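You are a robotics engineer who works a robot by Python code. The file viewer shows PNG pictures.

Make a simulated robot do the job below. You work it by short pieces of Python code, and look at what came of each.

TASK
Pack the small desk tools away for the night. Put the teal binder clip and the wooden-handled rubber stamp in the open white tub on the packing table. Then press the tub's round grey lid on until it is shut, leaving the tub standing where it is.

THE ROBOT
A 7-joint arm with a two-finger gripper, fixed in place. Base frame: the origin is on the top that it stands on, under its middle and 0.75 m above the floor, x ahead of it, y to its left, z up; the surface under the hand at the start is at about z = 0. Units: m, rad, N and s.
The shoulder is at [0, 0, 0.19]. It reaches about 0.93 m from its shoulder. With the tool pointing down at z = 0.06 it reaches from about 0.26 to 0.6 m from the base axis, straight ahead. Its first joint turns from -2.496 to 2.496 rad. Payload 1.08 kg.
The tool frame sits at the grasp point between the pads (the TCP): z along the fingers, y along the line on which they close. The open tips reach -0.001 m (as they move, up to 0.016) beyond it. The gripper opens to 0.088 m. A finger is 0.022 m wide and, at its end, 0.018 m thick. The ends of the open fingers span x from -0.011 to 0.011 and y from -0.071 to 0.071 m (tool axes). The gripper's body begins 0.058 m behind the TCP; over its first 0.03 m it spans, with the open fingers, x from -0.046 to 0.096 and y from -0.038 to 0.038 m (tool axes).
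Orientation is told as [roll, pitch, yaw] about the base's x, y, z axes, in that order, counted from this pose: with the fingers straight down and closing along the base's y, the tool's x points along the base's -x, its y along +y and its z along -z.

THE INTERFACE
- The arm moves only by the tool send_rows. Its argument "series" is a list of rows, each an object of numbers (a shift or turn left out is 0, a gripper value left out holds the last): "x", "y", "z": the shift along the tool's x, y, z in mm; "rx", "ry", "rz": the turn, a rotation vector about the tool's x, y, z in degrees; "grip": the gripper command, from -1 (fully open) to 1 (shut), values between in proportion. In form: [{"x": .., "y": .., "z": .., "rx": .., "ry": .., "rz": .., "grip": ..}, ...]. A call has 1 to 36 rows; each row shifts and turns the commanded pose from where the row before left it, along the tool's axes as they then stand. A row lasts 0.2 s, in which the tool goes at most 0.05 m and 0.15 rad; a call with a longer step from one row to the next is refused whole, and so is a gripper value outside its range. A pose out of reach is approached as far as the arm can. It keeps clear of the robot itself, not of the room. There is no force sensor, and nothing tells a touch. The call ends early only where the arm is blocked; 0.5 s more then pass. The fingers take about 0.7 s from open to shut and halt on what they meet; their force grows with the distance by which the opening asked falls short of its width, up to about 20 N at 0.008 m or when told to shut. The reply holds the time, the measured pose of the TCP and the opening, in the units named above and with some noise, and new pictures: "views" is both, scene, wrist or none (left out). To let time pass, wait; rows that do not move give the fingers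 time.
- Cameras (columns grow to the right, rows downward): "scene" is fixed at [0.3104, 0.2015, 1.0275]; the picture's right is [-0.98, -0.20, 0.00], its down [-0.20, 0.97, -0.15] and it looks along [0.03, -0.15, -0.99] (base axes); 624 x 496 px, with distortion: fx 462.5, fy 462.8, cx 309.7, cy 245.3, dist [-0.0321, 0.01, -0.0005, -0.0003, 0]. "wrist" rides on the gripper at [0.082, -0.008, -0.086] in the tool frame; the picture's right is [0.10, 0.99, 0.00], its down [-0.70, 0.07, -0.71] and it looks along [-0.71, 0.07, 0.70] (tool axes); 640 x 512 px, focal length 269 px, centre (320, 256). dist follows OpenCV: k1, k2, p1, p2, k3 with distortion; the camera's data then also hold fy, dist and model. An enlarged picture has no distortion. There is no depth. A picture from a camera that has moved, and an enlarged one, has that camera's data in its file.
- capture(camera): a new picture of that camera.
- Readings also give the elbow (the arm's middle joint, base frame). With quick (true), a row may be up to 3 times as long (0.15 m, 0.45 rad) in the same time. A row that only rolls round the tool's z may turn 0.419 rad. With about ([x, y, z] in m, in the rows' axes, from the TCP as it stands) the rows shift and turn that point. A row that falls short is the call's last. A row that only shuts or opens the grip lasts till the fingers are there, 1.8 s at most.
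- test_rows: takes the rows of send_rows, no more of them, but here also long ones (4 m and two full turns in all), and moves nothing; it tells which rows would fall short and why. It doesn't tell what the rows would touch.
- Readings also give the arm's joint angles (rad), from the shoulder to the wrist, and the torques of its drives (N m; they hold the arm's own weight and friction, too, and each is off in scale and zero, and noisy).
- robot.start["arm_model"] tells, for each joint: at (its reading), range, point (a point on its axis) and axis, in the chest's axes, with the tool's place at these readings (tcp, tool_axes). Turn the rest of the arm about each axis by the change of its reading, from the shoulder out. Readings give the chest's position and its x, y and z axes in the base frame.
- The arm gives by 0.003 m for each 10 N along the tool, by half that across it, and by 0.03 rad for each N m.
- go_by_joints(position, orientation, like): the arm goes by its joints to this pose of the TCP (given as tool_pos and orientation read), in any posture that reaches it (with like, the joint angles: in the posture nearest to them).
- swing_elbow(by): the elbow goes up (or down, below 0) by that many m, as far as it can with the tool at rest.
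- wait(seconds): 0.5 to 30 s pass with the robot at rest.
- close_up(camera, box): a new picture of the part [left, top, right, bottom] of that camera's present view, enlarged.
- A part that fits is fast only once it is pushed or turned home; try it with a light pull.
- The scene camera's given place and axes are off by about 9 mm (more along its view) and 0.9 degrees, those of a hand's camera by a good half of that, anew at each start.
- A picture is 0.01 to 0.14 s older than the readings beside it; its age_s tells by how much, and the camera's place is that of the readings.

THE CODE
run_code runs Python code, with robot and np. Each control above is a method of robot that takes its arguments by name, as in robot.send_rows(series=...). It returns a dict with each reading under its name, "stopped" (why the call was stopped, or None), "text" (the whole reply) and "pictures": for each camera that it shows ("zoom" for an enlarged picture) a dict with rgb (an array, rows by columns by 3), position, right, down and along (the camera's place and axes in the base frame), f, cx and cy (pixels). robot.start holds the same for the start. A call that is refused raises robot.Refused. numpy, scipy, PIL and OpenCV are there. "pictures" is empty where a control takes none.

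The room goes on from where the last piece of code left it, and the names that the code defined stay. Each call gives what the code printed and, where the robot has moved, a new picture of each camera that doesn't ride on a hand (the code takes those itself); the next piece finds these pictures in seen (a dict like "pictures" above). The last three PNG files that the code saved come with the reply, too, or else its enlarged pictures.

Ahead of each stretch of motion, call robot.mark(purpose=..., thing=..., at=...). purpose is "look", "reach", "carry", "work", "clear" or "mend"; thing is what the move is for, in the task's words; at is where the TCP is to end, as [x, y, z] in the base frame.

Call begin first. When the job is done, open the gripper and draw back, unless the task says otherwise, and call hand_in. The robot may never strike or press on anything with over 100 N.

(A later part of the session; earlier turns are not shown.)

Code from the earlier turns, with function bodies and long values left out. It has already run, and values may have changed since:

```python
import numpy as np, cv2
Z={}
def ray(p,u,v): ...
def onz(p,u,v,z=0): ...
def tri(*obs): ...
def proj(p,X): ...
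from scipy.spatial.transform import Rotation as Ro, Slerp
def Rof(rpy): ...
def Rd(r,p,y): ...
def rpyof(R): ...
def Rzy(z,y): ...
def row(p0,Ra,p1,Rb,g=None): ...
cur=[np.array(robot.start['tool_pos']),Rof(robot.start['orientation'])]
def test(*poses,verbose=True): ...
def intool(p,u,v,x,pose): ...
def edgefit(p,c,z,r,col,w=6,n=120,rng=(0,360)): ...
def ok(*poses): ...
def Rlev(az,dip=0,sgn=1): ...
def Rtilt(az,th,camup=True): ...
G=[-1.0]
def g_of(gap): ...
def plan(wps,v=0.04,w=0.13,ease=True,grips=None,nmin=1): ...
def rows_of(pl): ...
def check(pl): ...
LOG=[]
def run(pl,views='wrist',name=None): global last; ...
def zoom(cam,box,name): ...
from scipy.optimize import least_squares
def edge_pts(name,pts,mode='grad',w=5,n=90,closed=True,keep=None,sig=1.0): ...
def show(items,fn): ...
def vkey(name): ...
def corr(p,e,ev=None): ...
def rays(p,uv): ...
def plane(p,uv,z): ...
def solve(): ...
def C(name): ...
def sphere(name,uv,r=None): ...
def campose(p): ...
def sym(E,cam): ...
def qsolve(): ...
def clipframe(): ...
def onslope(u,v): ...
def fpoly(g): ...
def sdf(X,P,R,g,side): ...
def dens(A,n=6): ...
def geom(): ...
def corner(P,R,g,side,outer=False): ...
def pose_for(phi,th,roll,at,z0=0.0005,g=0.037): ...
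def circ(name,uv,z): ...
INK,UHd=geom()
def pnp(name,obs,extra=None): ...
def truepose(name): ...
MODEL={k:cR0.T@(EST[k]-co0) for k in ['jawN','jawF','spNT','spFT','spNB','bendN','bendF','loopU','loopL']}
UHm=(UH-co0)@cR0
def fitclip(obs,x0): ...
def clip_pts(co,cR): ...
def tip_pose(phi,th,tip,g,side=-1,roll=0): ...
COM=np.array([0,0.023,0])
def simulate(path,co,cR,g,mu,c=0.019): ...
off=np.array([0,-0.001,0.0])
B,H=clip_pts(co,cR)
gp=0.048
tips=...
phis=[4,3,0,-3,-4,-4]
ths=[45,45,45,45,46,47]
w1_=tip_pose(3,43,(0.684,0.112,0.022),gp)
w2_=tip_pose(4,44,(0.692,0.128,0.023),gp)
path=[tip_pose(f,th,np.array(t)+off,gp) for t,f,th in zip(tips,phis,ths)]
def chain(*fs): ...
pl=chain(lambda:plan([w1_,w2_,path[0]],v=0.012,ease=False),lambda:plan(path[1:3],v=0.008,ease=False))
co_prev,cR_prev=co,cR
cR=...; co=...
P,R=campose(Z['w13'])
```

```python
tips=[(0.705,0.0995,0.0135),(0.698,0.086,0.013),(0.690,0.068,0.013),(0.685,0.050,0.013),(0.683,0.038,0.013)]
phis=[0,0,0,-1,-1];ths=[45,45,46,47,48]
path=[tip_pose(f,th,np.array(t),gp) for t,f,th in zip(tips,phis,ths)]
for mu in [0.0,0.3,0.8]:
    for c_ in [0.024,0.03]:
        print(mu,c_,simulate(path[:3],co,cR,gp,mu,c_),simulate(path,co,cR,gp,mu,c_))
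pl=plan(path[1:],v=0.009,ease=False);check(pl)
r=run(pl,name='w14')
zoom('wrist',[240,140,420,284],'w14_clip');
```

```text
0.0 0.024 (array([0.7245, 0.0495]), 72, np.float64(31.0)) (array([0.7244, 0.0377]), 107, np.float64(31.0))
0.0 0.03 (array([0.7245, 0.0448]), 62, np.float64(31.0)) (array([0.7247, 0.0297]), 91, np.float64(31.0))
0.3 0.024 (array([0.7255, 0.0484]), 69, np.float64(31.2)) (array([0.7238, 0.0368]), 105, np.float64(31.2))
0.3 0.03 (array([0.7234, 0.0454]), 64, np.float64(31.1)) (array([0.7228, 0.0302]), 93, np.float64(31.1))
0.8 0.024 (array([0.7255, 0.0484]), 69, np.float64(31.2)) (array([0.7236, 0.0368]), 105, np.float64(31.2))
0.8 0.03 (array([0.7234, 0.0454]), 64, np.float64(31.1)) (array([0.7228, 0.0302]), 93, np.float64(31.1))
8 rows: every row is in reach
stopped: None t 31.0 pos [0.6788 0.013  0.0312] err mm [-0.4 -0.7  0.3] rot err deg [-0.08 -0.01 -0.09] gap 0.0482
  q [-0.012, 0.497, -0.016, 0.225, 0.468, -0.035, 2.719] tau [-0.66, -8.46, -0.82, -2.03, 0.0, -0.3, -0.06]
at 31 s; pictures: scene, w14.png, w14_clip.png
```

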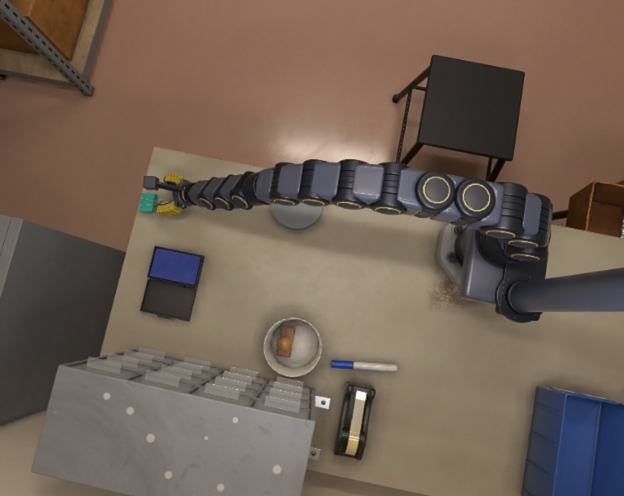

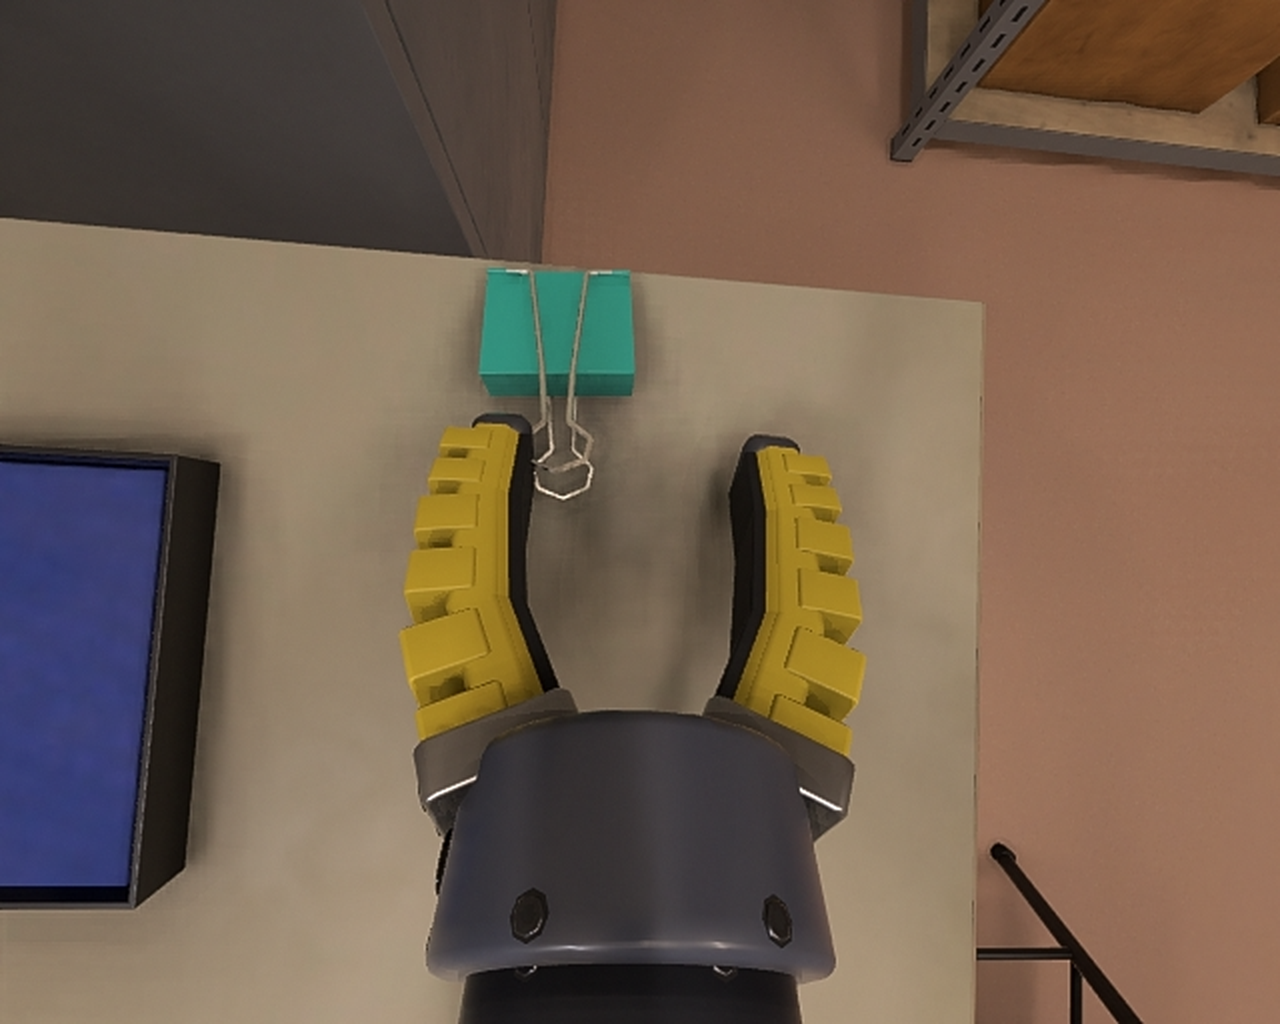

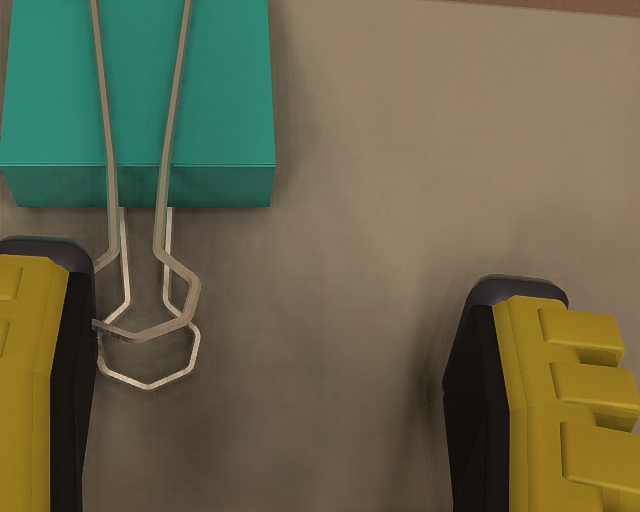

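```python
zoom('wrist',[215,120,345,256],'w14_clip')
co,cR=fitclip([('w14',k,np.array(uv)/2) for k,uv in dict(jawF=(488,271),spFT=(481,374),spNT=(634,374),jawN=(630,273),loopU=(558,471),loopL=(563,497),bendF=(531,272),bendN=(588,274),spNB=(632,395),spFB=(490,395)).items()],[0.745,0.03,1.6])
B,H=clip_pts(co,cR)
psi=np.degrees(np.arctan2(cR[1,0],cR[0,0]))
Rg=Rtilt(psi-90,55)
m=(corner(np.zeros(3),Rg,0.041,1)+corner(np.zeros(3),Rg,0.041,-1))/2
Pg=co+cR@[0,0.028,0.001]-m;print(Pg)
gp=0.056
mid=(Pg-0.026*Rg[:,2]+[0,0,0.002],Rtilt(psi-90,53))
pl=plan([mid,(Pg,Rg)],v=0.010,ease=False,grips=[(0.001,g_of(gp))])
pl=[(p,R,g_of(gp)) for p,R,g in pl]
for p,R,g in pl: print(np.round(p,4),[round(sdf(np.vstack([B,H]),p,R,gp,s).min(),1) for s in (-1,1)],'tab z',round((p+R@[-0.046,0,-0.058])[2],4))
check(pl)
```

```text
fit [0.7463 0.0378] 94.16010496539326 res 4.05
[0.7128 0.0354 0.0183]
[0.682  0.0215 0.0336] [np.float64(8.5), np.float64(30.8)] tab z 0.0364
[0.686  0.0292 0.035 ] [np.float64(16.1), np.float64(23.4)] tab z 0.0357
[0.693  0.0341 0.0351] [np.float64(16.0), np.float64(15.4)] tab z 0.0331
[0.7005 0.0349 0.0309] [np.float64(10.5), np.float64(9.1)] tab z 0.0278
[0.7069 0.0353 0.0248] [np.float64(8.9), np.float64(7.7)] tab z 0.0211
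[0.7128 0.0354 0.0183] [np.float64(7.7), np.float64(7.2)] tab z 0.0139
6 rows: every row is in reach
at 31 s; pictures: scene, w14_clip.png
```

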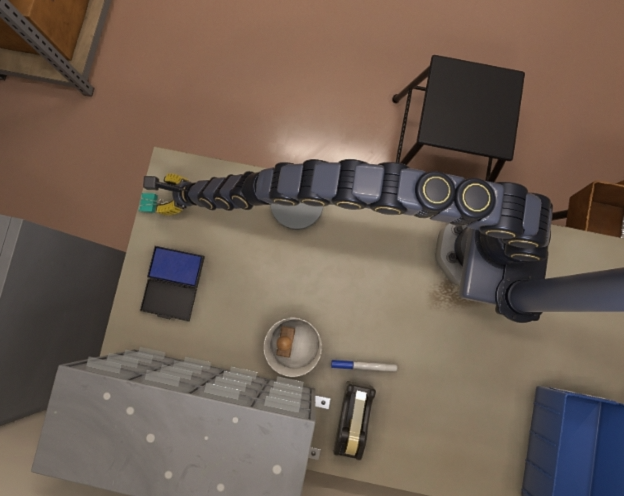

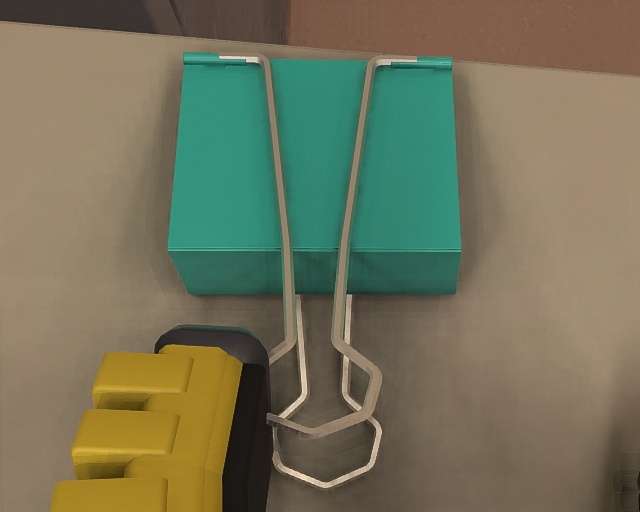

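```python
robot.mark(purpose='reach',thing='teal binder clip',at=[float(x) for x in Pg])
r=run(pl,name='w15')
print(campose(Z['w15'])[0]-Pg)
```

```text
stopped: None t 32.7 pos [0.7137 0.0357 0.018 ] err mm [ 0.9  0.3 -0.3] rot err deg [ 0.05  0.23 -0.08] gap 0.0574
  q [0.147, 0.567, -0.129, 0.141, 0.559, -0.031, 2.581] tau [0.73, -8.32, -0.93, -2.13, -0.11, -0.42, 0.03]
[0.0006 0.0014 0.0005]
at 33 s; pictures: scene, w15.png
```

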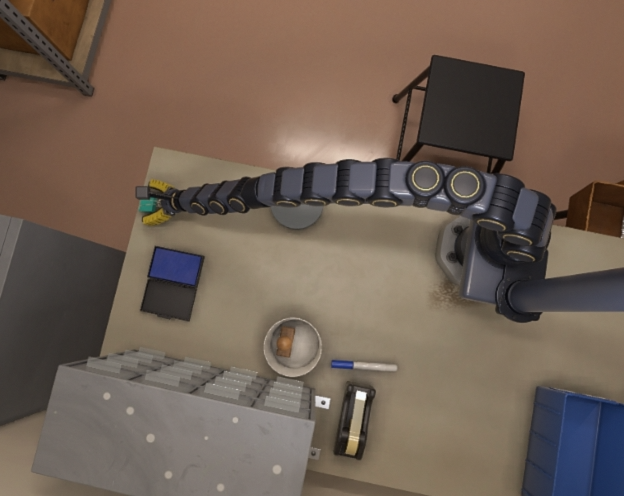

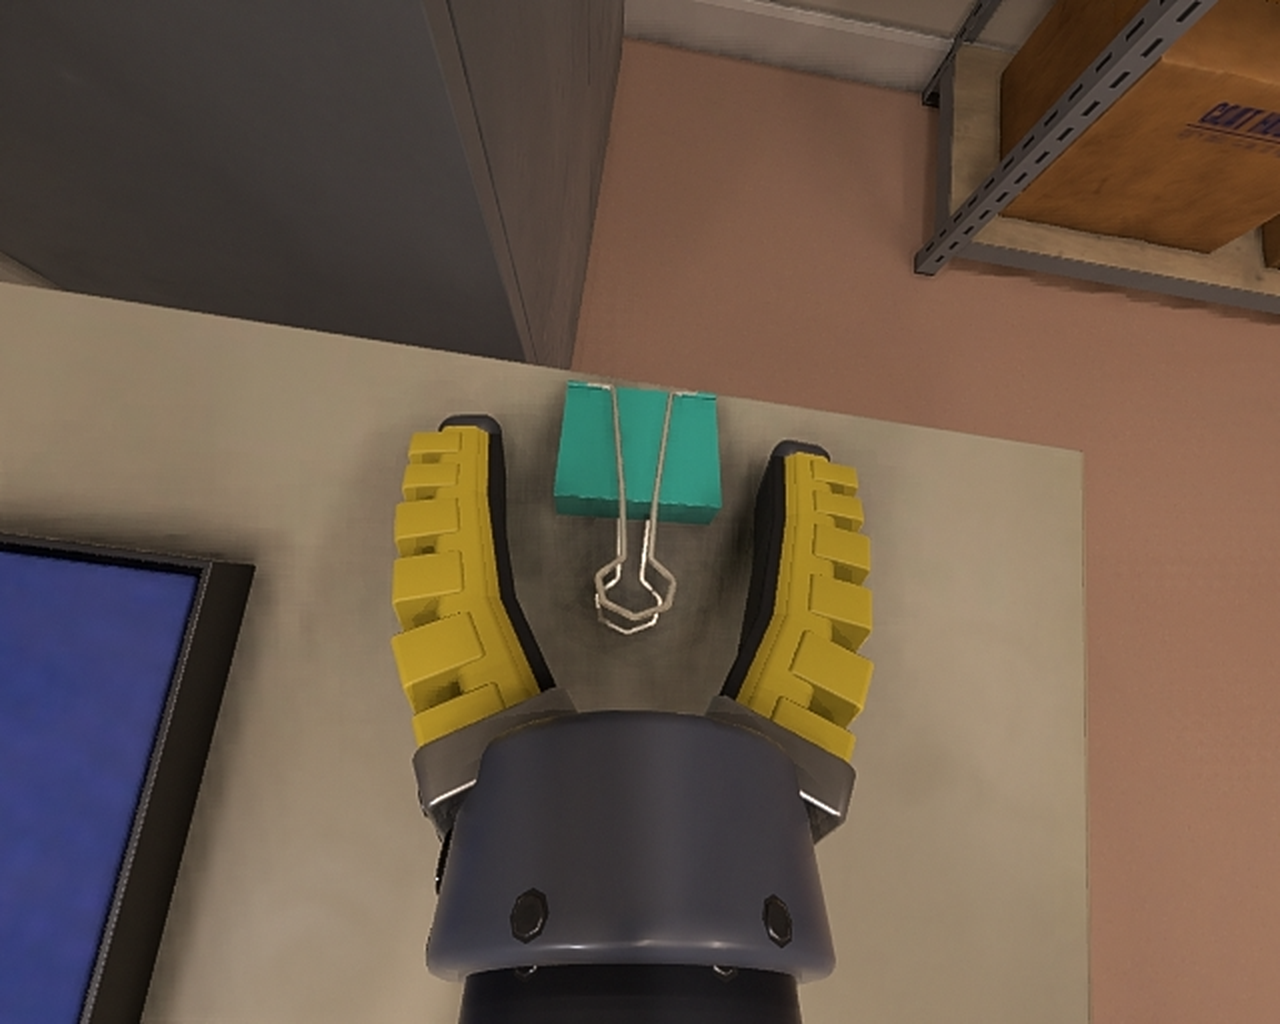

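```python
p1=cur[0]+np.array([0.001,-0.0005,-0.0005])
r=run([(p1,Rg,g_of(0.048)),(p1,Rg,g_of(0.041)),(p1,Rg,g_of(0.034)),(p1,Rg,None)],name='w16')
if r['finger_gap']>0.036:
    robot.mark(purpose='carry',thing='teal binder clip',at=[0.325,0.275,0.055])
    r=run([(p1+[-0.001,0,0.002],Rg,None),(p1+[-0.007,0,0.007],Rg,None),(p1+[-0.018,0.001,0.014],Rg,None)],name='w17')
```

```text
stopped: None t 33.8 pos [0.7135 0.0341 0.0171] err mm [-0.3 -0.8 -0.7] rot err deg [ 0.06  0.06 -0.14] gap 0.0382
  q [0.141, 0.571, -0.124, 0.138, 0.559, -0.028, 2.576] tau [0.13, -8.19, -0.83, -2.31, -0.04, -0.38, 0.0]
stopped: None t 34.9 pos [0.6938 0.0361 0.0328] err mm [-2.   0.2  1. ] rot err deg [ 0.06  0.06 -0.19] gap 0.0382
  q [0.283, 0.532, -0.234, 0.187, 0.576, -0.061, 2.632] tau [-0.69, -7.46, -0.77, -2.14, -0.13, -0.43, -0.02]
at 35 s; pictures: scene, w16.png, w17.png
```

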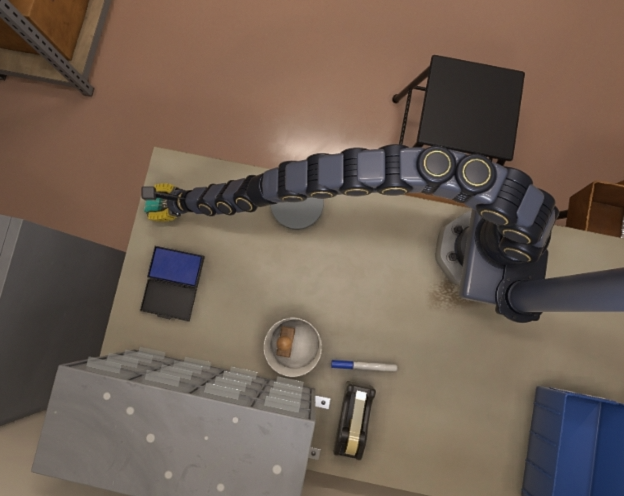

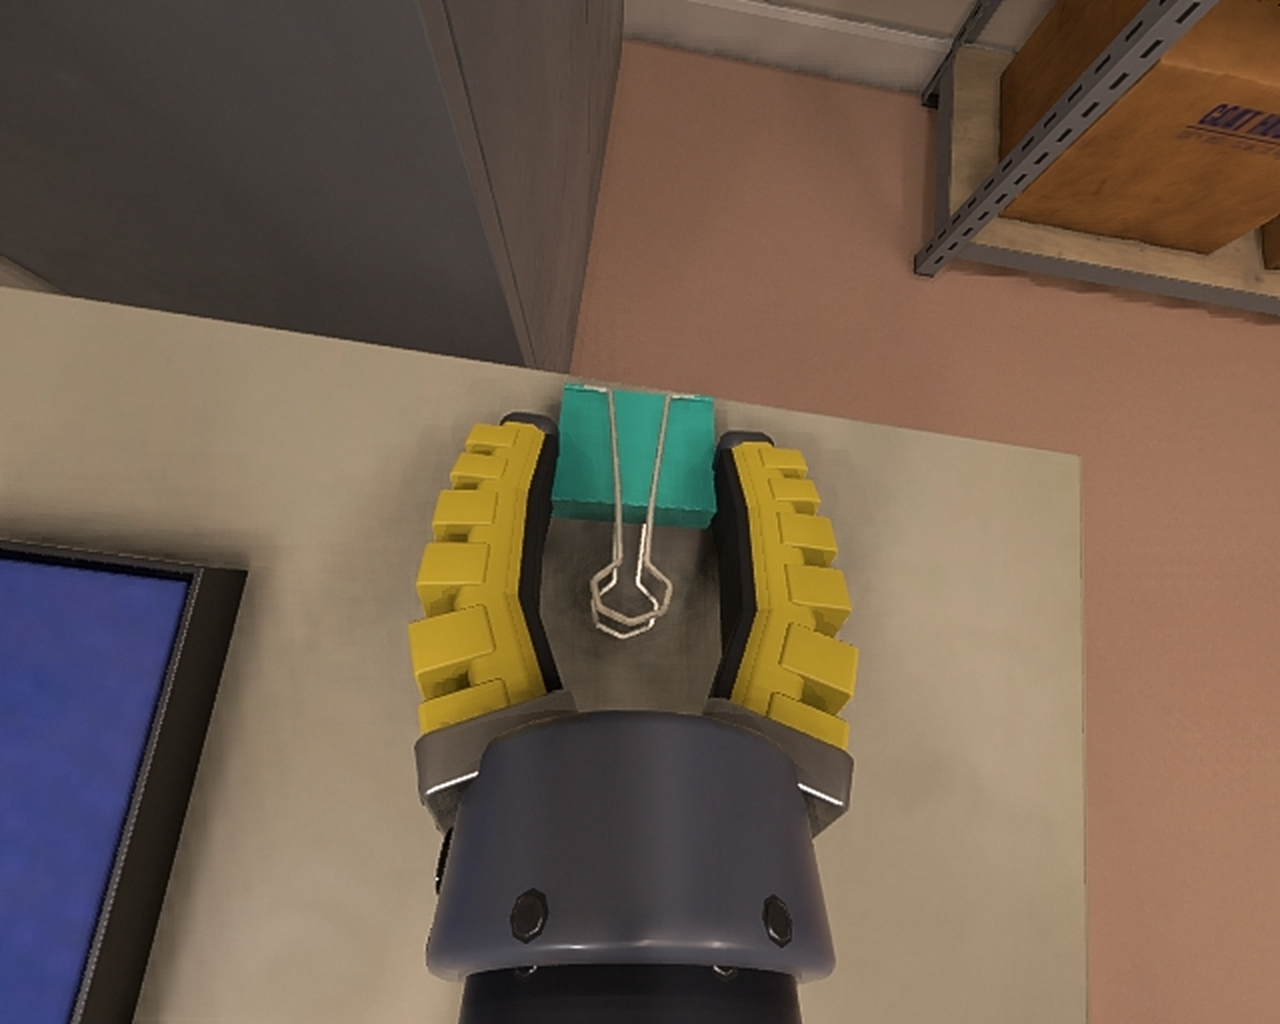

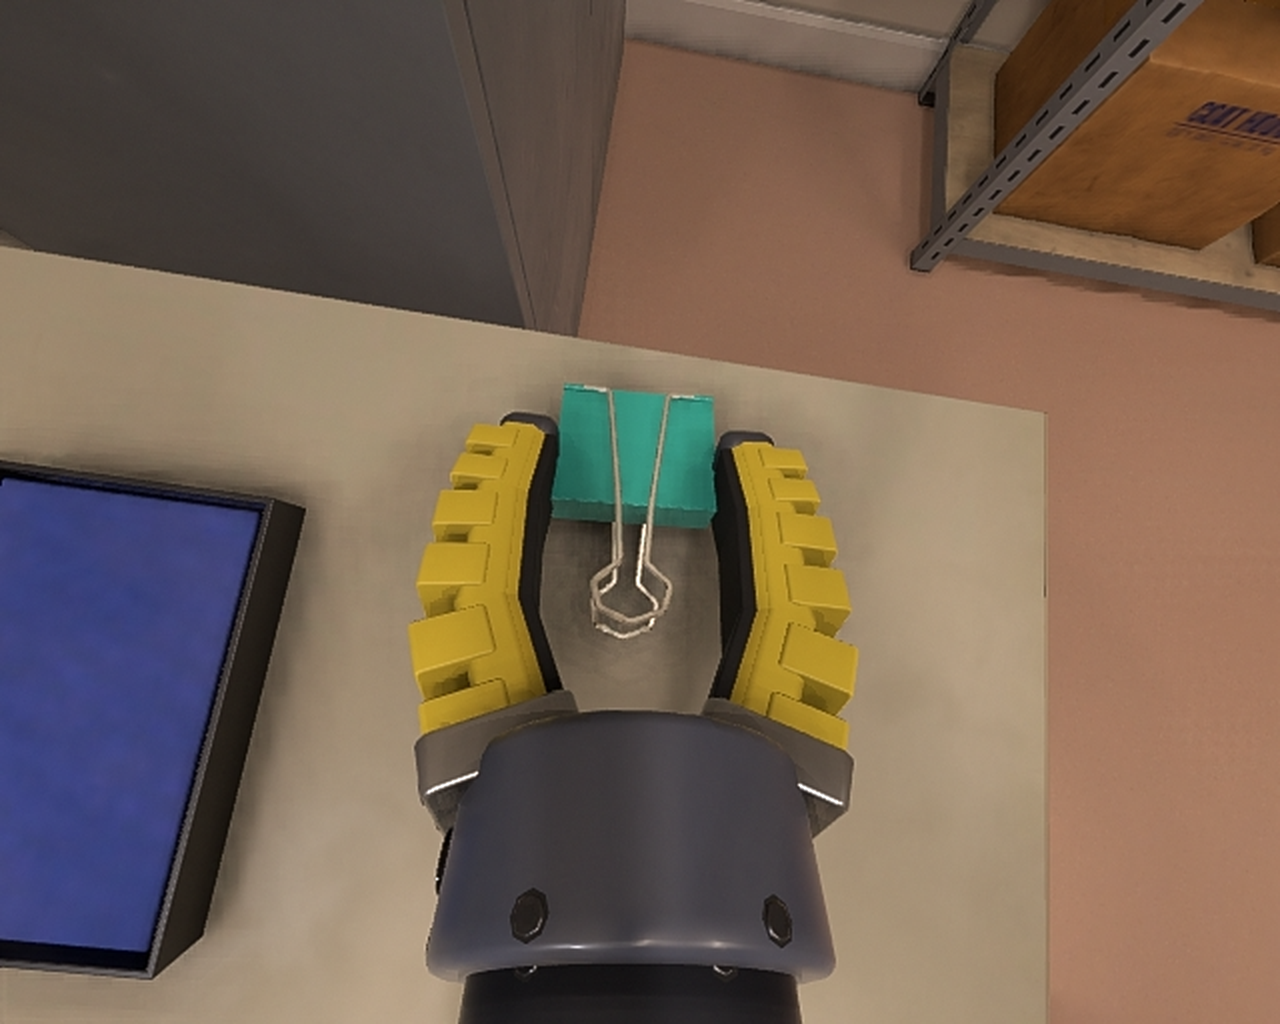

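```python
P16,R16=Pg+np.array([0.0012,0,-0.0008]),Rg
LH=dens(UHm,4)*[1,66/61,0]+[0,0,0.001]
B,H=clip_pts(co,cR)
CL=(np.vstack([B,H,LH@cR.T+co,dens(np.array([MODEL['spNB'],MODEL['jawN']*[1,1,0.2],MODEL['jawF']*[1,1,0.2],MODEL['spFB']]),6)@cR.T+co])-P16)@R16
print('clip in tool',CL.min(0),CL.max(0))
c=C('s_tub3');knob=plane(c,[(258,237)],0.0645)[0][0];base=plane(c,[(242,131),(327,147),(292,326),(208,310)],0.016)[0]
print(knob,base)
tubc=np.array([0.3412,0.2722])
def hand_pts(g):
    pts=[]
    for s in (-1,1):
        poly=dens(np.vstack([fpoly(g),fpoly(g)[:1]]),4)/1000
        for x in (-0.011,0,0.011): pts.append(np.c_[np.full(len(poly),x),s*(poly[:,0]+0.001*(poly[:,0]>0.03)),poly[:,1]])
    t=np.linspace(0,2*np.pi,16);pts.append(np.c_[0.031*np.cos(t),0.031*np.sin(t),np.full(16,-0.058)])
    pts.append(np.c_[np.linspace(-0.046,0.096,40),np.zeros(40),np.full(40,-0.058)])
    return np.vstack(pts)
def clear_tub(X):
    r=np.linalg.norm(X[:,:2]-tubc,axis=1);rin=0.048+0.004*X[:,2]/0.1;rout=rin+0.005
    dr=np.maximum(rin-r,r-rout);dz=X[:,2]-0.101
    dw=np.where(dz>0,np.hypot(np.maximum(dr,0),dz),dr)
    dk=np.linalg.norm(X-knob,axis=1)-0.0155
    dn=np.where(X[:,2]<0.064,np.linalg.norm(X[:,:2]-knob[:2],axis=1)-np.interp(X[:,2],[0.02,0.04,0.06],[0.009,0.009,0.0155]),1)
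    db=np.hypot(np.maximum(np.abs(X[:,0]-knob[0])-0.0145,0),np.maximum(X[:,2]-0.020,0))
    return dw.min(),min(dk.min(),dn.min()),db.min(),X[:,2].min()-0.004
HP=hand_pts(0.046)
best=[]
for yaw in [-20,-10,0,10,20]:
 for pit in [-12,-6,0,6,12]:
  for z in [0.046,0.05,0.056,0.062]:
    R=Rd(0,pit,yaw);bb=None
    for dx in np.arange(-0.032,-0.004,0.002):
      for dy in np.arange(-0.008,0.0081,0.002):
        P=np.array([tubc[0]+dx,tubc[1]+dy,z]);cs=clear_tub(np.vstack([CL,HP])@R.T+P)
        m=min(cs[:3])
        if bb is None or m>bb[0]: bb=(round(m,4),yaw,pit,z,round(dx,3),round(dy,3),np.round(cs,4))
    best.append(bb)
for z in [0.046,0.05,0.056,0.062]:
    for b in sorted([b for b in best if b[3]==z],key=lambda b:-b[0])[:3]: print(b)
```

```text
clip in tool [-0.0328 -0.0205 -0.0293] [0.0079 0.0208 0.0362]
[0.3607 0.2713 0.0645] [[0.376  0.2413 0.016 ]
 [0.3463 0.2406 0.016 ]
 [0.3455 0.3018 0.016 ]
 [0.3747 0.3024 0.016 ]]
(np.float64(-0.0017), 0, -12, 0.046, np.float64(-0.026), np.float64(0.0), array([-0.0017,  0.0027,  0.022 ,  0.0056]))
(np.float64(-0.0019), -20, -6, 0.046, np.float64(-0.026), np.float64(-0.006), array([-0.0019,  0.0025,  0.0146,  0.0055]))
(np.float64(-0.0019), 20, -6, 0.046, np.float64(-0.026), np.float64(0.006), array([-0.0019,  0.0031,  0.0146,  0.0055]))
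(np.float64(-0.0012), -20, -12, 0.05, np.float64(-0.032), np.float64(-0.006), array([-0.0012,  0.0104,  0.0217,  0.0096]))
(np.float64(-0.0012), 20, -12, 0.05, np.float64(-0.032), np.float64(0.006), array([-0.0012,  0.0107,  0.0217,  0.0096]))
(np.float64(-0.0015), -20, -6, 0.05, np.float64(-0.032), np.float64(-0.006), array([-0.0015,  0.0083,  0.0213,  0.0095]))
(np.float64(-0.0011), -20, -12, 0.056, np.float64(-0.032), np.float64(-0.006), array([-0.0011,  0.0118,  0.0256,  0.0156]))
(np.float64(-0.0011), 20, -12, 0.056, np.float64(-0.032), np.float64(0.006), array([-0.0011,  0.0119,  0.0256,  0.0156]))
(np.float64(-0.0013), -20, -6, 0.056, np.float64(-0.032), np.float64(-0.006), array([-0.0013,  0.0098,  0.0263,  0.0155]))
(np.float64(-0.0004), 0, -12, 0.062, np.float64(-0.016), np.float64(0.0), array([-0.0004,  0.0002,  0.0191,  0.0216]))
(np.float64(-0.0007), 0, -6, 0.062, np.float64(-0.018), np.float64(0.0), array([-0.0007, -0.0002,  0.0237,  0.0215]))
(np.float64(-0.0011), -20, -6, 0.062, np.float64(-0.032), np.float64(-0.006), array([-0.0011,  0.0117,  0.0302,  0.0215]))
at 35 s; pictures: none, as the robot has not moved
```

```python
from scipy.optimize import differential_evolution
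HP=hand_pts(0.044);nb=40
def clear2(x,z):
    R=Ro.from_rotvec([np.radians(x[4]),np.radians(x[3]),0]).as_matrix()@Rd(0,0,x[2]);P=np.array([tubc[0]+x[0],tubc[1]+x[1],z])
    X=np.vstack([CL,HP[:-nb]])@R.T+P
    r=np.linalg.norm(X[:,:2]-tubc,axis=1);dr=0.048+0.004*X[:,2]/0.1-r;dz=X[:,2]-0.101
    dw=np.where(dz>0,np.hypot(np.maximum(dr,0),dz),np.maximum(dr,dz)).min()
    Y=HP[-nb:]@R.T+P;ry=np.linalg.norm(Y[:,:2]-tubc,axis=1);dt=(Y[ry>0.048,2]-0.101).min()
    dk=np.linalg.norm(X-knob,axis=1)-0.0155
    dn=np.where(X[:,2]<0.064,np.linalg.norm(X[:,:2]-knob[:2],axis=1)-np.interp(X[:,2],[0.02,0.04,0.06],[0.009,0.009,0.0155]),1)
    db=np.hypot(np.maximum(np.abs(X[:,0]-knob[0])-0.0145,0),np.maximum(X[:,2]-0.020,0))
    return np.array([dw,dt,min(dk.min(),dn.min()),db.min(),X[:,2].min()-0.004])
for z in [0.048,0.055,0.062,0.07,0.078]:
    s=differential_evolution(lambda x:-clear2(x,z).min(),[(-0.03,0.005),(-0.02,0.02),(-20,90),(-25,25),(-20,20)],seed=1,maxiter=60,popsize=12,tol=1e-3,polish=False)
    print(z,np.round(s.x,3),np.round(clear2(s.x,z)*1000,1))
```

```text
0.048 [ -0.011  -0.013  57.391  -1.498 -11.288] [-1.8 10.1 -1.8  0.6  6.6]
0.055 [-0.018  0.001 -2.984 -7.534  1.416] [-1.  -1.  -1.  19.9 14. ]
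0.062 [ -0.016   0.001  -3.198 -10.599  -0.898] [ 0.1  0.3  0.1 19.  21.4]
0.07 [-0.014 -0.001  5.775 -6.226  3.155] [ 2.1 15.7  2.1 22.3 28.8]
0.078 [-0.014  0.001 -2.293 -2.145 -0.089] [ 3.5 31.4  3.5 30.3 37.6]
at 35 s; pictures: none, as the robot has not moved
```

```python
Rt=Rd(0,-8,0)
Rm=Ro.from_rotvec([0,np.radians(-28),0]).as_matrix()@Rd(0,0,-105)
Rm2=Ro.from_rotvec([0,np.radians(-12),0]).as_matrix()@Rd(0,0,-30)
pl=plan([([0.58,0.07,0.13],Rm),([0.40,0.19,0.185],Rm2),([0.3255,0.272,0.155],Rt)],w=0.142,v=0.035)
check(pl)
cam=[(p+R@[0.10,-0.008,-0.086]) for p,R,g in pl];print(np.round(np.array(cam)[-12:],3))
r=run(pl,name='w18')
```

```text
25 rows: every row is in reach
[[0.459 0.193 0.229]
 [0.43  0.2   0.234]
 [0.401 0.207 0.239]
 [0.372 0.214 0.243]
 [0.345 0.22  0.246]
 [0.319 0.227 0.249]
 [0.295 0.233 0.25 ]
 [0.272 0.238 0.249]
 [0.25  0.246 0.243]
 [0.23  0.255 0.234]
 [0.219 0.261 0.229]
 [0.215 0.264 0.226]]
stopped: None t 40.4 pos [0.3257 0.2734 0.152 ] err mm [ 0.2  1.4 -3. ] rot err deg [ 0.06 -0.02  0.24] gap 0.0387
  q [-0.368, 0.187, -0.499, 0.417, 1.005, 0.276, 0.293] tau [0.15, -5.67, 1.68, -1.04, -0.02, -0.14, -0.05]
at 40 s; pictures: scene, w18.png
```

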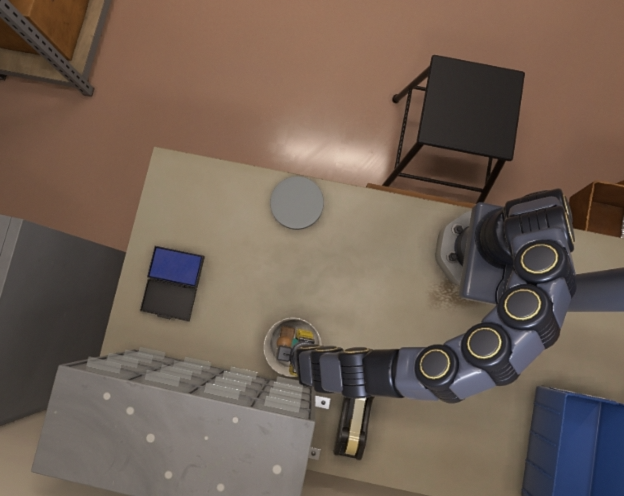

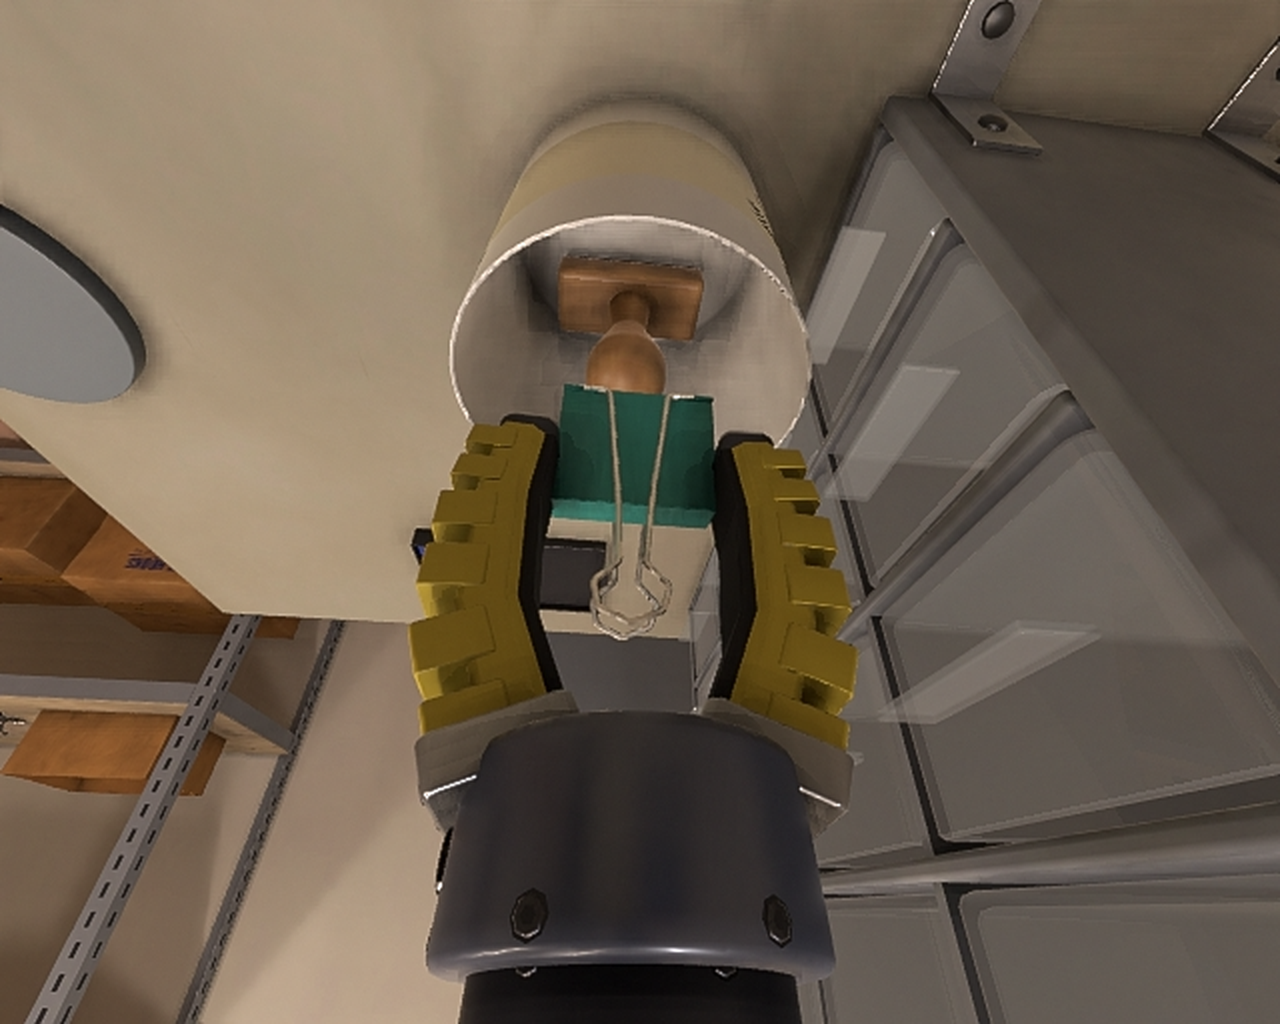

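```python
print(last['elbow'])
def rx(a): return Ro.from_rotvec([a,0,0]).as_matrix()
def ry(a): c,s=np.cos(a),np.sin(a);return np.array([[c,0,s],[0,1,0],[-s,0,c]])
def rz(a): c,s=np.cos(a),np.sin(a);return np.array([[c,-s,0],[s,c,0],[0,0,1]])
def rxx(a): c,s=np.cos(a),np.sin(a);return np.array([[1,0,0],[0,c,-s],[0,s,c]])
def fk(q,L,sg=(1,1,1)):
    R=rz(-q[0]);p=np.array([0,0,L[0]]);pts=[p]
    for i in range(3):
        R=R@ry(q[1]);p=p+R[:,2]*(L[1] if i<2 else L[2]);pts.append(p)
    for i in range(2):
        R=R@rxx(sg[0]*q[2]);p=p+R[:,2]*(L[3] if i<1 else L[4]);pts.append(p)
    for i in range(4):
        R=R@ry(q[3]);p=p+R[:,2]*(L[5] if i<3 else L[6]);pts.append(p)
    R=R@rz(sg[1]*q[4])
    for i in range(3):
        R=R@ry(q[5]);p=p+R[:,2]*(L[7] if i<2 else L[8]);pts.append(p)
    R=R@rz(sg[2]*q[6])
    return np.array(pts),R
D=[(np.array(r['joint angles']),np.array(r['tool_pos']),Rof(r['orientation']),np.array(r['elbow'])) for r in [robot.start]+LOG]
L0=np.array([0.33,0.055,0.055,0.055,0.055,0.055,0.1,0.045,0.13])
import itertools
for sg in itertools.product([1,-1],repeat=3):
    e=[np.degrees(Ro.from_matrix(fk(q,L0,sg)[1].T@R).magnitude()) for q,p,R,el in D]
    print(sg,np.round(np.mean(e),1),np.round(np.std(e),2))
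```

```text
[0.1607, 0.238, 0.4835]
(1, 1, 1) 0.2 0.1
(1, 1, -1) 49.6 14.23
(1, -1, 1) 38.5 24.18
(1, -1, -1) 43.4 36.83
(-1, 1, 1) 32.8 27.81
(-1, 1, -1) 50.6 22.86
(-1, -1, 1) 34.5 23.92
(-1, -1, -1) 34.1 20.52
at 40 s; pictures: none, as the robot has not moved
```

```python
def resL(L): return np.concatenate([(fk(q,L)[0][-1]-p)*1000 for q,p,R,el in D]+[(L-L0)*20])
s=least_squares(resL,L0);LL=s.x;print(LL,np.abs(s.fun[:-9]).max(),s.fun[:-9].std())
for q,p,R,el in D[::5]+D[-1:]:
    pts=fk(q,LL)[0];print(el,pts[5:9].mean(0),pts[6],pts[7])
def resL2(L): return np.concatenate([resL(L)]+[(fk(q,L)[0][5:9].mean(0)-el)*300 for q,p,R,el in D])
s=least_squares(resL2,LL);LL=s.x;print(LL,np.abs(s.fun).max())
print(np.round(fk(D[-1][0],LL)[0],3))
```

```text
[0.2743 0.0558 0.0557 0.0569 0.0568 0.0551 0.1147 0.0538 0.176 ] 3.1756068190549223 1.0334532506194591
[0.1966 0.1118 0.6226] [0.1324 0.0753 0.5875] [0.1076 0.0623 0.5808] [0.1489 0.0854 0.6089]
[0.2808 0.2163 0.4196] [0.221  0.1708 0.4472] [0.2015 0.1557 0.4628] [0.2426 0.1903 0.451 ]
[0.4058 0.045  0.2415] [0.3235 0.0391 0.2611] [0.2968 0.0375 0.2676] [0.3499 0.0407 0.2532]
[0.396  0.0043 0.2593] [ 0.323  -0.0052  0.2943] [ 0.2995 -0.0082  0.3087] [ 0.3496 -0.002   0.2869]
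[0.1607 0.238  0.4835] [0.1071 0.1762 0.4977] [0.0854 0.1586 0.5078] [0.1164 0.2039 0.5031]
[0.1961 0.0947 0.0087 0.0737 0.063  0.0565 0.0654 0.0785 0.1322] 18.39862053052116
[[0.    0.    0.196]
 [0.016 0.006 0.289]
 [0.049 0.019 0.377]
 [0.053 0.02  0.385]
 [0.072 0.066 0.439]
 [0.07  0.122 0.468]
 [0.087 0.174 0.48 ]
 [0.119 0.221 0.475]
 [0.16  0.253 0.455]
 [0.212 0.267 0.417]
 [0.26  0.279 0.356]
 [0.291 0.286 0.284]
 [0.309 0.286 0.153]]
at 40 s; pictures: none, as the robot has not moved
```

```python
def resL2(L): return np.concatenate([resL(L)]+[(fk(q,L)[0][8]-el)*1000 for q,p,R,el in D])
s=least_squares(resL2,[0.2743,0.0558,0.0557,0.0569,0.0568,0.0551,0.1147,0.0538,0.176]);LL=s.x;print(LL,np.abs(s.fun).max(),s.fun.std())
print(np.round(fk(D[-1][0],LL)[0],3))
QR=np.array(robot.start['arm_model']['range'])
def ik(P,R,q0,q3=None):
    def res(q):
        pts,S=fk(q,LL)
        return np.r_[(pts[-1]-P)*100,Ro.from_matrix(S.T@R).as_rotvec()*10,(q-q0)*np.array([1,3,2,4,1,3,.3])*0.003,[] if q3 is None else [(q[2]-q3)*10]]
    s=least_squares(res,np.clip(q0,QR[:,0]+1e-4,QR[:,1]-1e-4),bounds=(QR[:,0],QR[:,1]));return s.x,np.abs(s.fun[:6]).max()
q,e=ik(np.array([0.3255,0.272,0.063]),Rt,D[-1][0]);print(q,e);print(np.round(fk(q,LL)[0][7:],3))
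print(circ('w18',edge_pts('w18',[(226,178),(404,182),(315,108),(255,128),(378,133),(234,207),(396,214)],'bright',w=3,keep=lambda u,v:v<205),0.1013))
```

```text
[0.275  0.0558 0.0528 0.0627 0.052  0.0561 0.1128 0.0537 0.177 ] 3.4160391414524427 1.1912303319453637
[[0.    0.    0.275]
 [0.01  0.004 0.33 ]
 [0.029 0.011 0.382]
 [0.055 0.021 0.426]
 [0.071 0.06  0.473]
 [0.07  0.106 0.497]
 [0.086 0.158 0.508]
 [0.118 0.205 0.504]
 [0.159 0.236 0.483]
 [0.248 0.261 0.419]
 [0.281 0.269 0.377]
 [0.302 0.274 0.328]
 [0.326 0.274 0.152]]
[-0.345   0.2676 -0.5335  0.4166  1.1056  0.1967  0.2616] 3.33069526524929e-07
[[0.149 0.219 0.452]
 [0.184 0.248 0.42 ]
 [0.257 0.264 0.335]
 [0.284 0.269 0.289]
 [0.301 0.272 0.238]
 [0.326 0.272 0.063]]
(array([0.3409, 0.2723, 0.055 ]), np.float64(0.00030981189042888357))
at 40 s; pictures: none, as the robot has not moved
```

```python
pl=plan([([0.3258,0.2715,0.11],Rt),([0.3258,0.2713,0.0645],Rt)],v=0.02)
robot.mark(purpose='carry',thing='teal binder clip',at=[0.326,0.272,0.064])
r=run(pl,name='w19')
print(campose(Z['w19'])[0])
```

```text
stopped: None t 42.2 pos [0.3242 0.2728 0.0639] err mm [-1.6  1.5 -0.6] rot err deg [ 0.06 -0.02  0.24] gap 0.0387
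  q [-0.401, 0.274, -0.471, 0.429, 1.03, 0.18, 0.258] tau [-0.36, -6.04, 1.18, -1.17, -0.02, -0.1, -0.06]
[0.3248 0.2702 0.0636]
at 42 s; pictures: scene, w19.png
```

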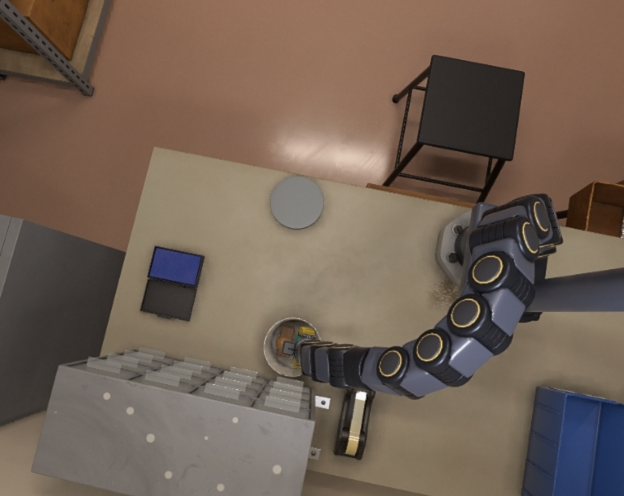

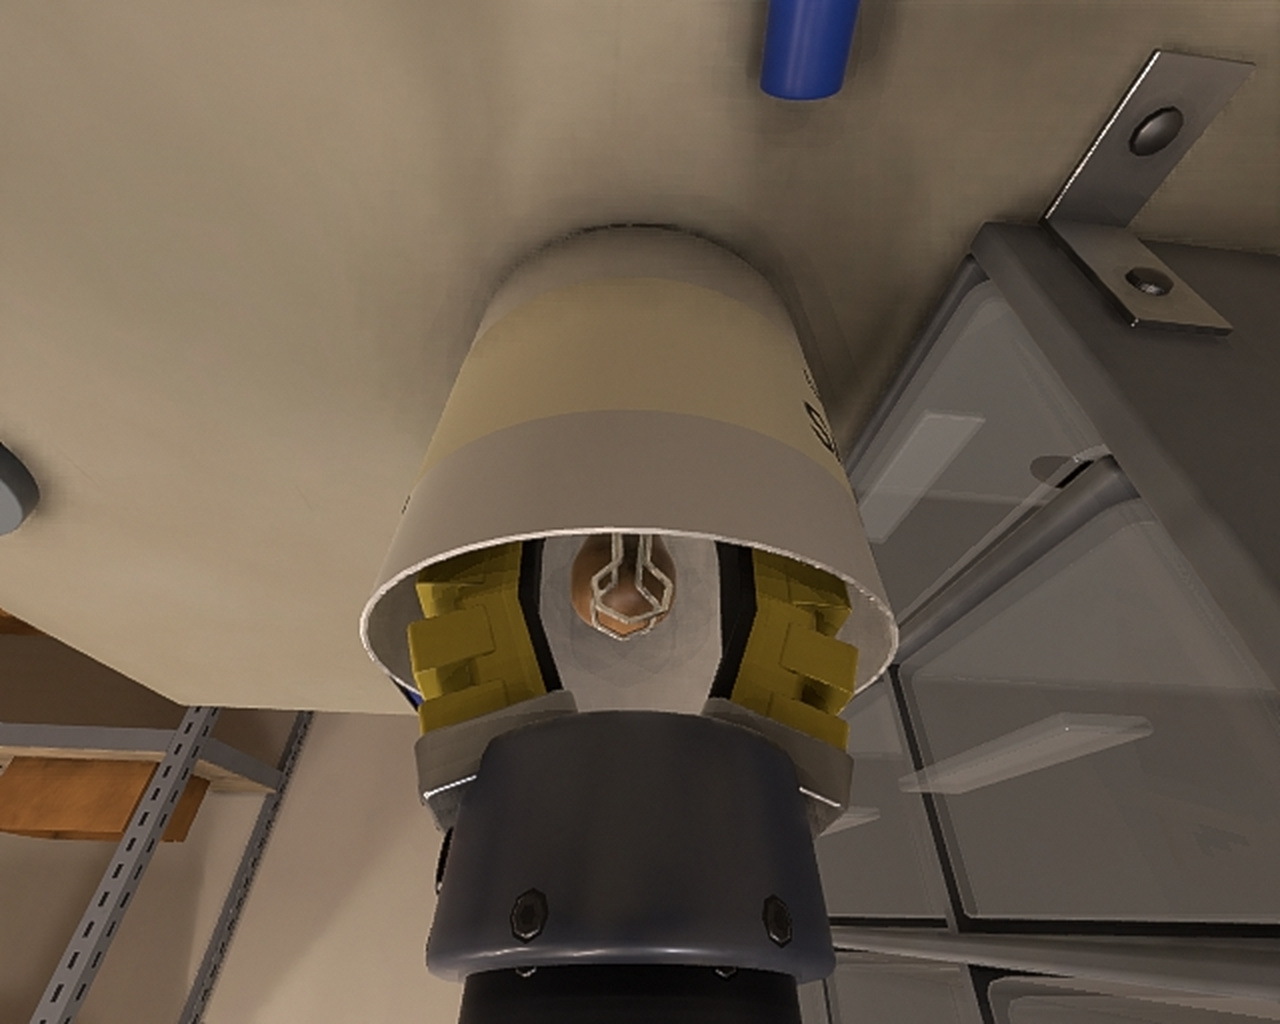

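```python
robot.mark(purpose='clear',thing='teal binder clip',at=[0.326,0.272,0.15])
p1=cur[0]+[0.0008,0,0]
r=run([(p1,Rt,g_of(0.040)),(p1,Rt,g_of(0.0445)),(p1,Rt,None)],name='w20')
zoom('scene',[243,305,343,385],'s_tub4');
```

```text
stopped: None t 43.2 pos [0.3267 0.2718 0.0647] err mm [0.1 0.5 0.2] rot err deg [ 0.17 -0.02  0.25] gap 0.0466
  q [-0.393, 0.274, -0.475, 0.426, 1.023, 0.182, 0.267] tau [-0.03, -5.71, 1.1, -0.72, -0.05, -0.06, 0.02]
at 43 s; pictures: scene, w20.png, s_tub4.png
```

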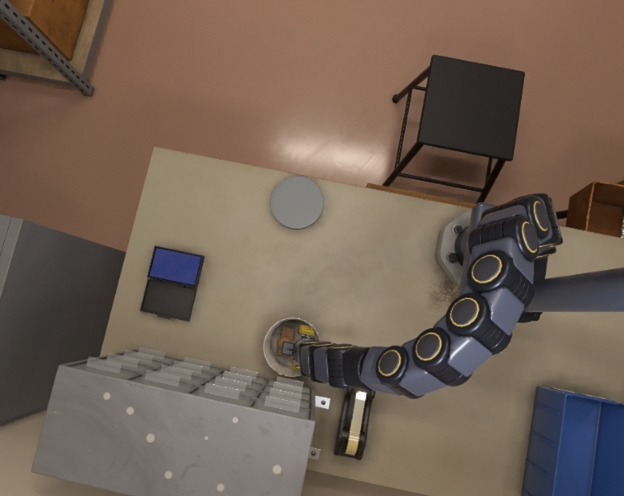

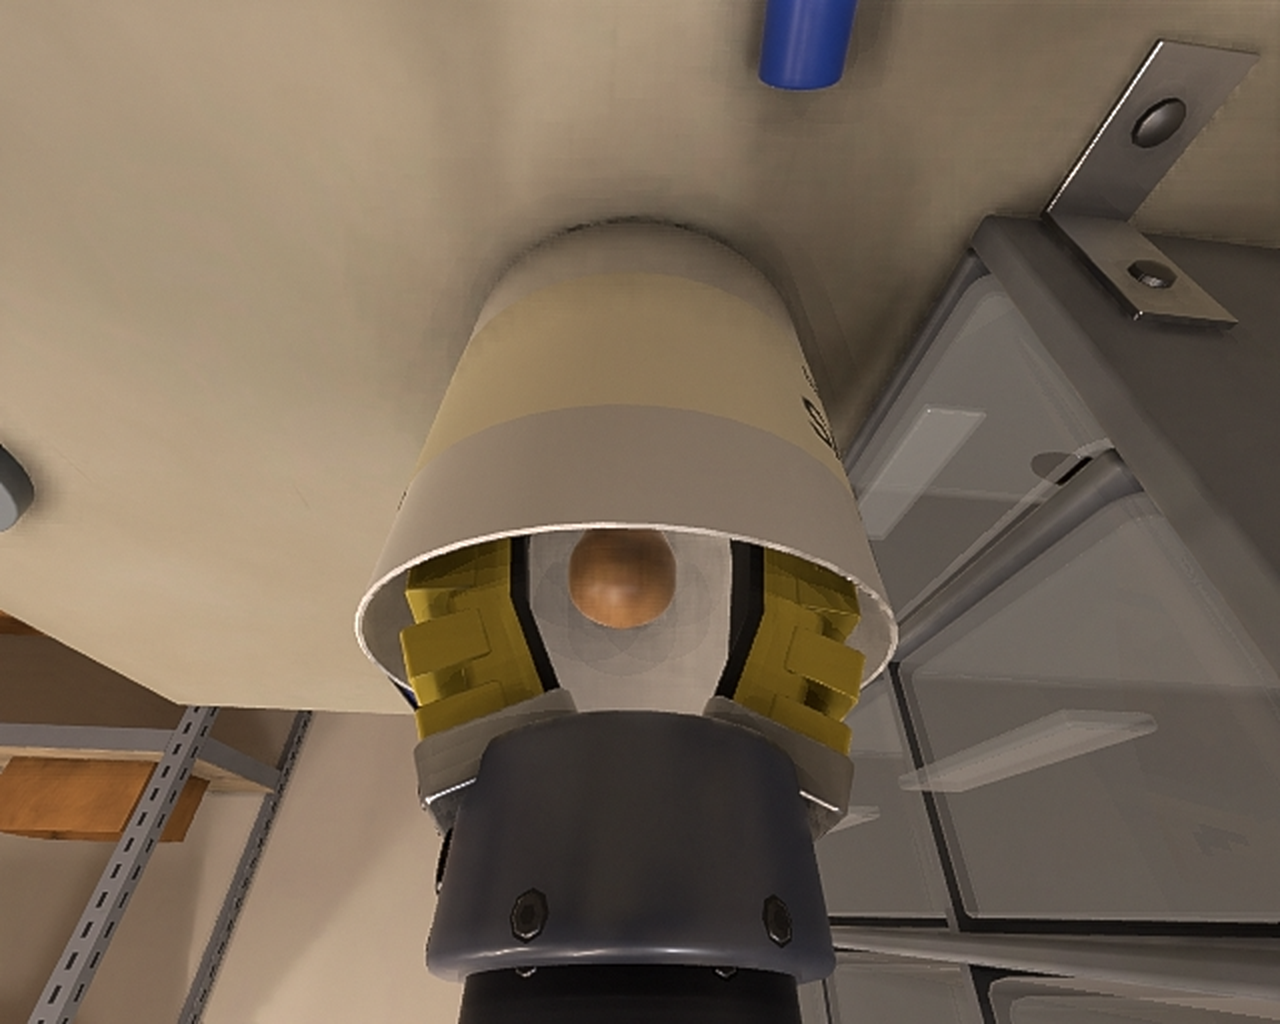

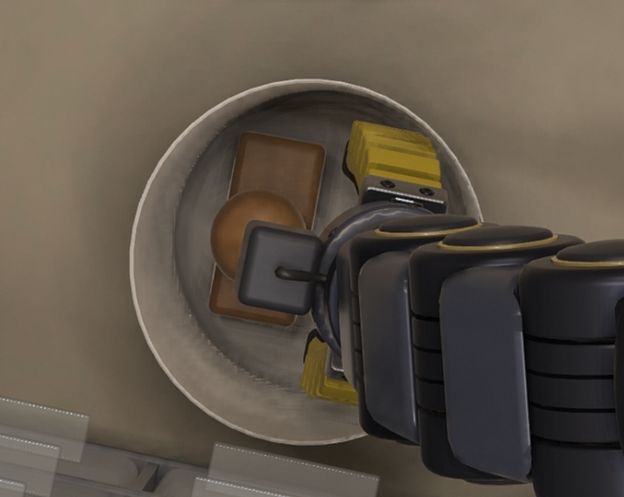

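```python
zoom('scene',[250,120,450,280],'s_edge')
zoom('scene',[262,172,332,232],'s_lid2')
def Rtan(az): return Rlev(az)
def pinch_pose(lc,az,obl,zc,over=0.009,ztip=0.011):
    # contact line crosses the lid's rim; obl=0 is tangential
    R=Rlev(az);a=np.radians(az-90-obl);u=np.array([np.cos(a),np.sin(a),0])
    cornerpt=np.array([lc[0],lc[1],zc])+u*(0.059-over)
    return cornerpt-R@np.array([0.011,0,ztip]),R
Rv=Rd(0,0,-90)
for lx in [0.40,0.44]:
  for az in [40,50,60,70]:
    P,R=pinch_pose((lx,-0.075),az,20,0.0055)
    pre=P-0.05*R[:,2]
    t=ok(([0.33,0.27,0.15],Rt),([0.40,0.05,0.1],Rv),([lx,0.0,0.017],Rv),([lx,-0.05,0.10],Rlev(az,50)),(pre+[0,0,0.05],Rlev(az,15)),(pre,R),(P,R))
    print(lx,az,np.round(P,3),'cam',np.round(P+R@[0.096,0,-0.07],3),t[:140])
```

```text
0.4 40 [ 0.416 -0.137  0.006] cam [ 0.3   -0.109  0.006] every row is in reach
0.4 50 [ 0.426 -0.134  0.006] cam [ 0.308 -0.126  0.006] every row is in reach
0.4 60 [ 0.436 -0.128  0.006] cam [ 0.318 -0.141  0.006] every row is in reach
0.4 70 [ 0.445 -0.121  0.006] cam [ 0.331 -0.154  0.006] would fall short: row 6, 7 (row 6: joint 2, 6 at its end (1 is at the shoulder); short by 0.02 m and 0.105 rad; no clear posture reaches the
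0.44 40 [ 0.456 -0.137  0.006] cam [ 0.34  -0.109  0.006] every row is in reach
0.44 50 [ 0.466 -0.134  0.006] cam [ 0.348 -0.126  0.006] every row is in reach
0.44 60 [ 0.476 -0.128  0.006] cam [ 0.358 -0.141  0.006] would fall short: row 6, 7 (row 6: joint 2 at its end (1 is at the shoulder); short by 0.008 m and 0.035 rad; no clear posture reaches the l
0.44 70 [ 0.485 -0.121  0.006] cam [ 0.371 -0.154  0.006] would fall short: row 6, 7 (row 6: joint 2 at its end (1 is at the shoulder); short by 0.031 m and 0.175 rad; no clear posture reaches the l
at 43 s; pictures: scene, s_edge.png, s_lid2.png
```

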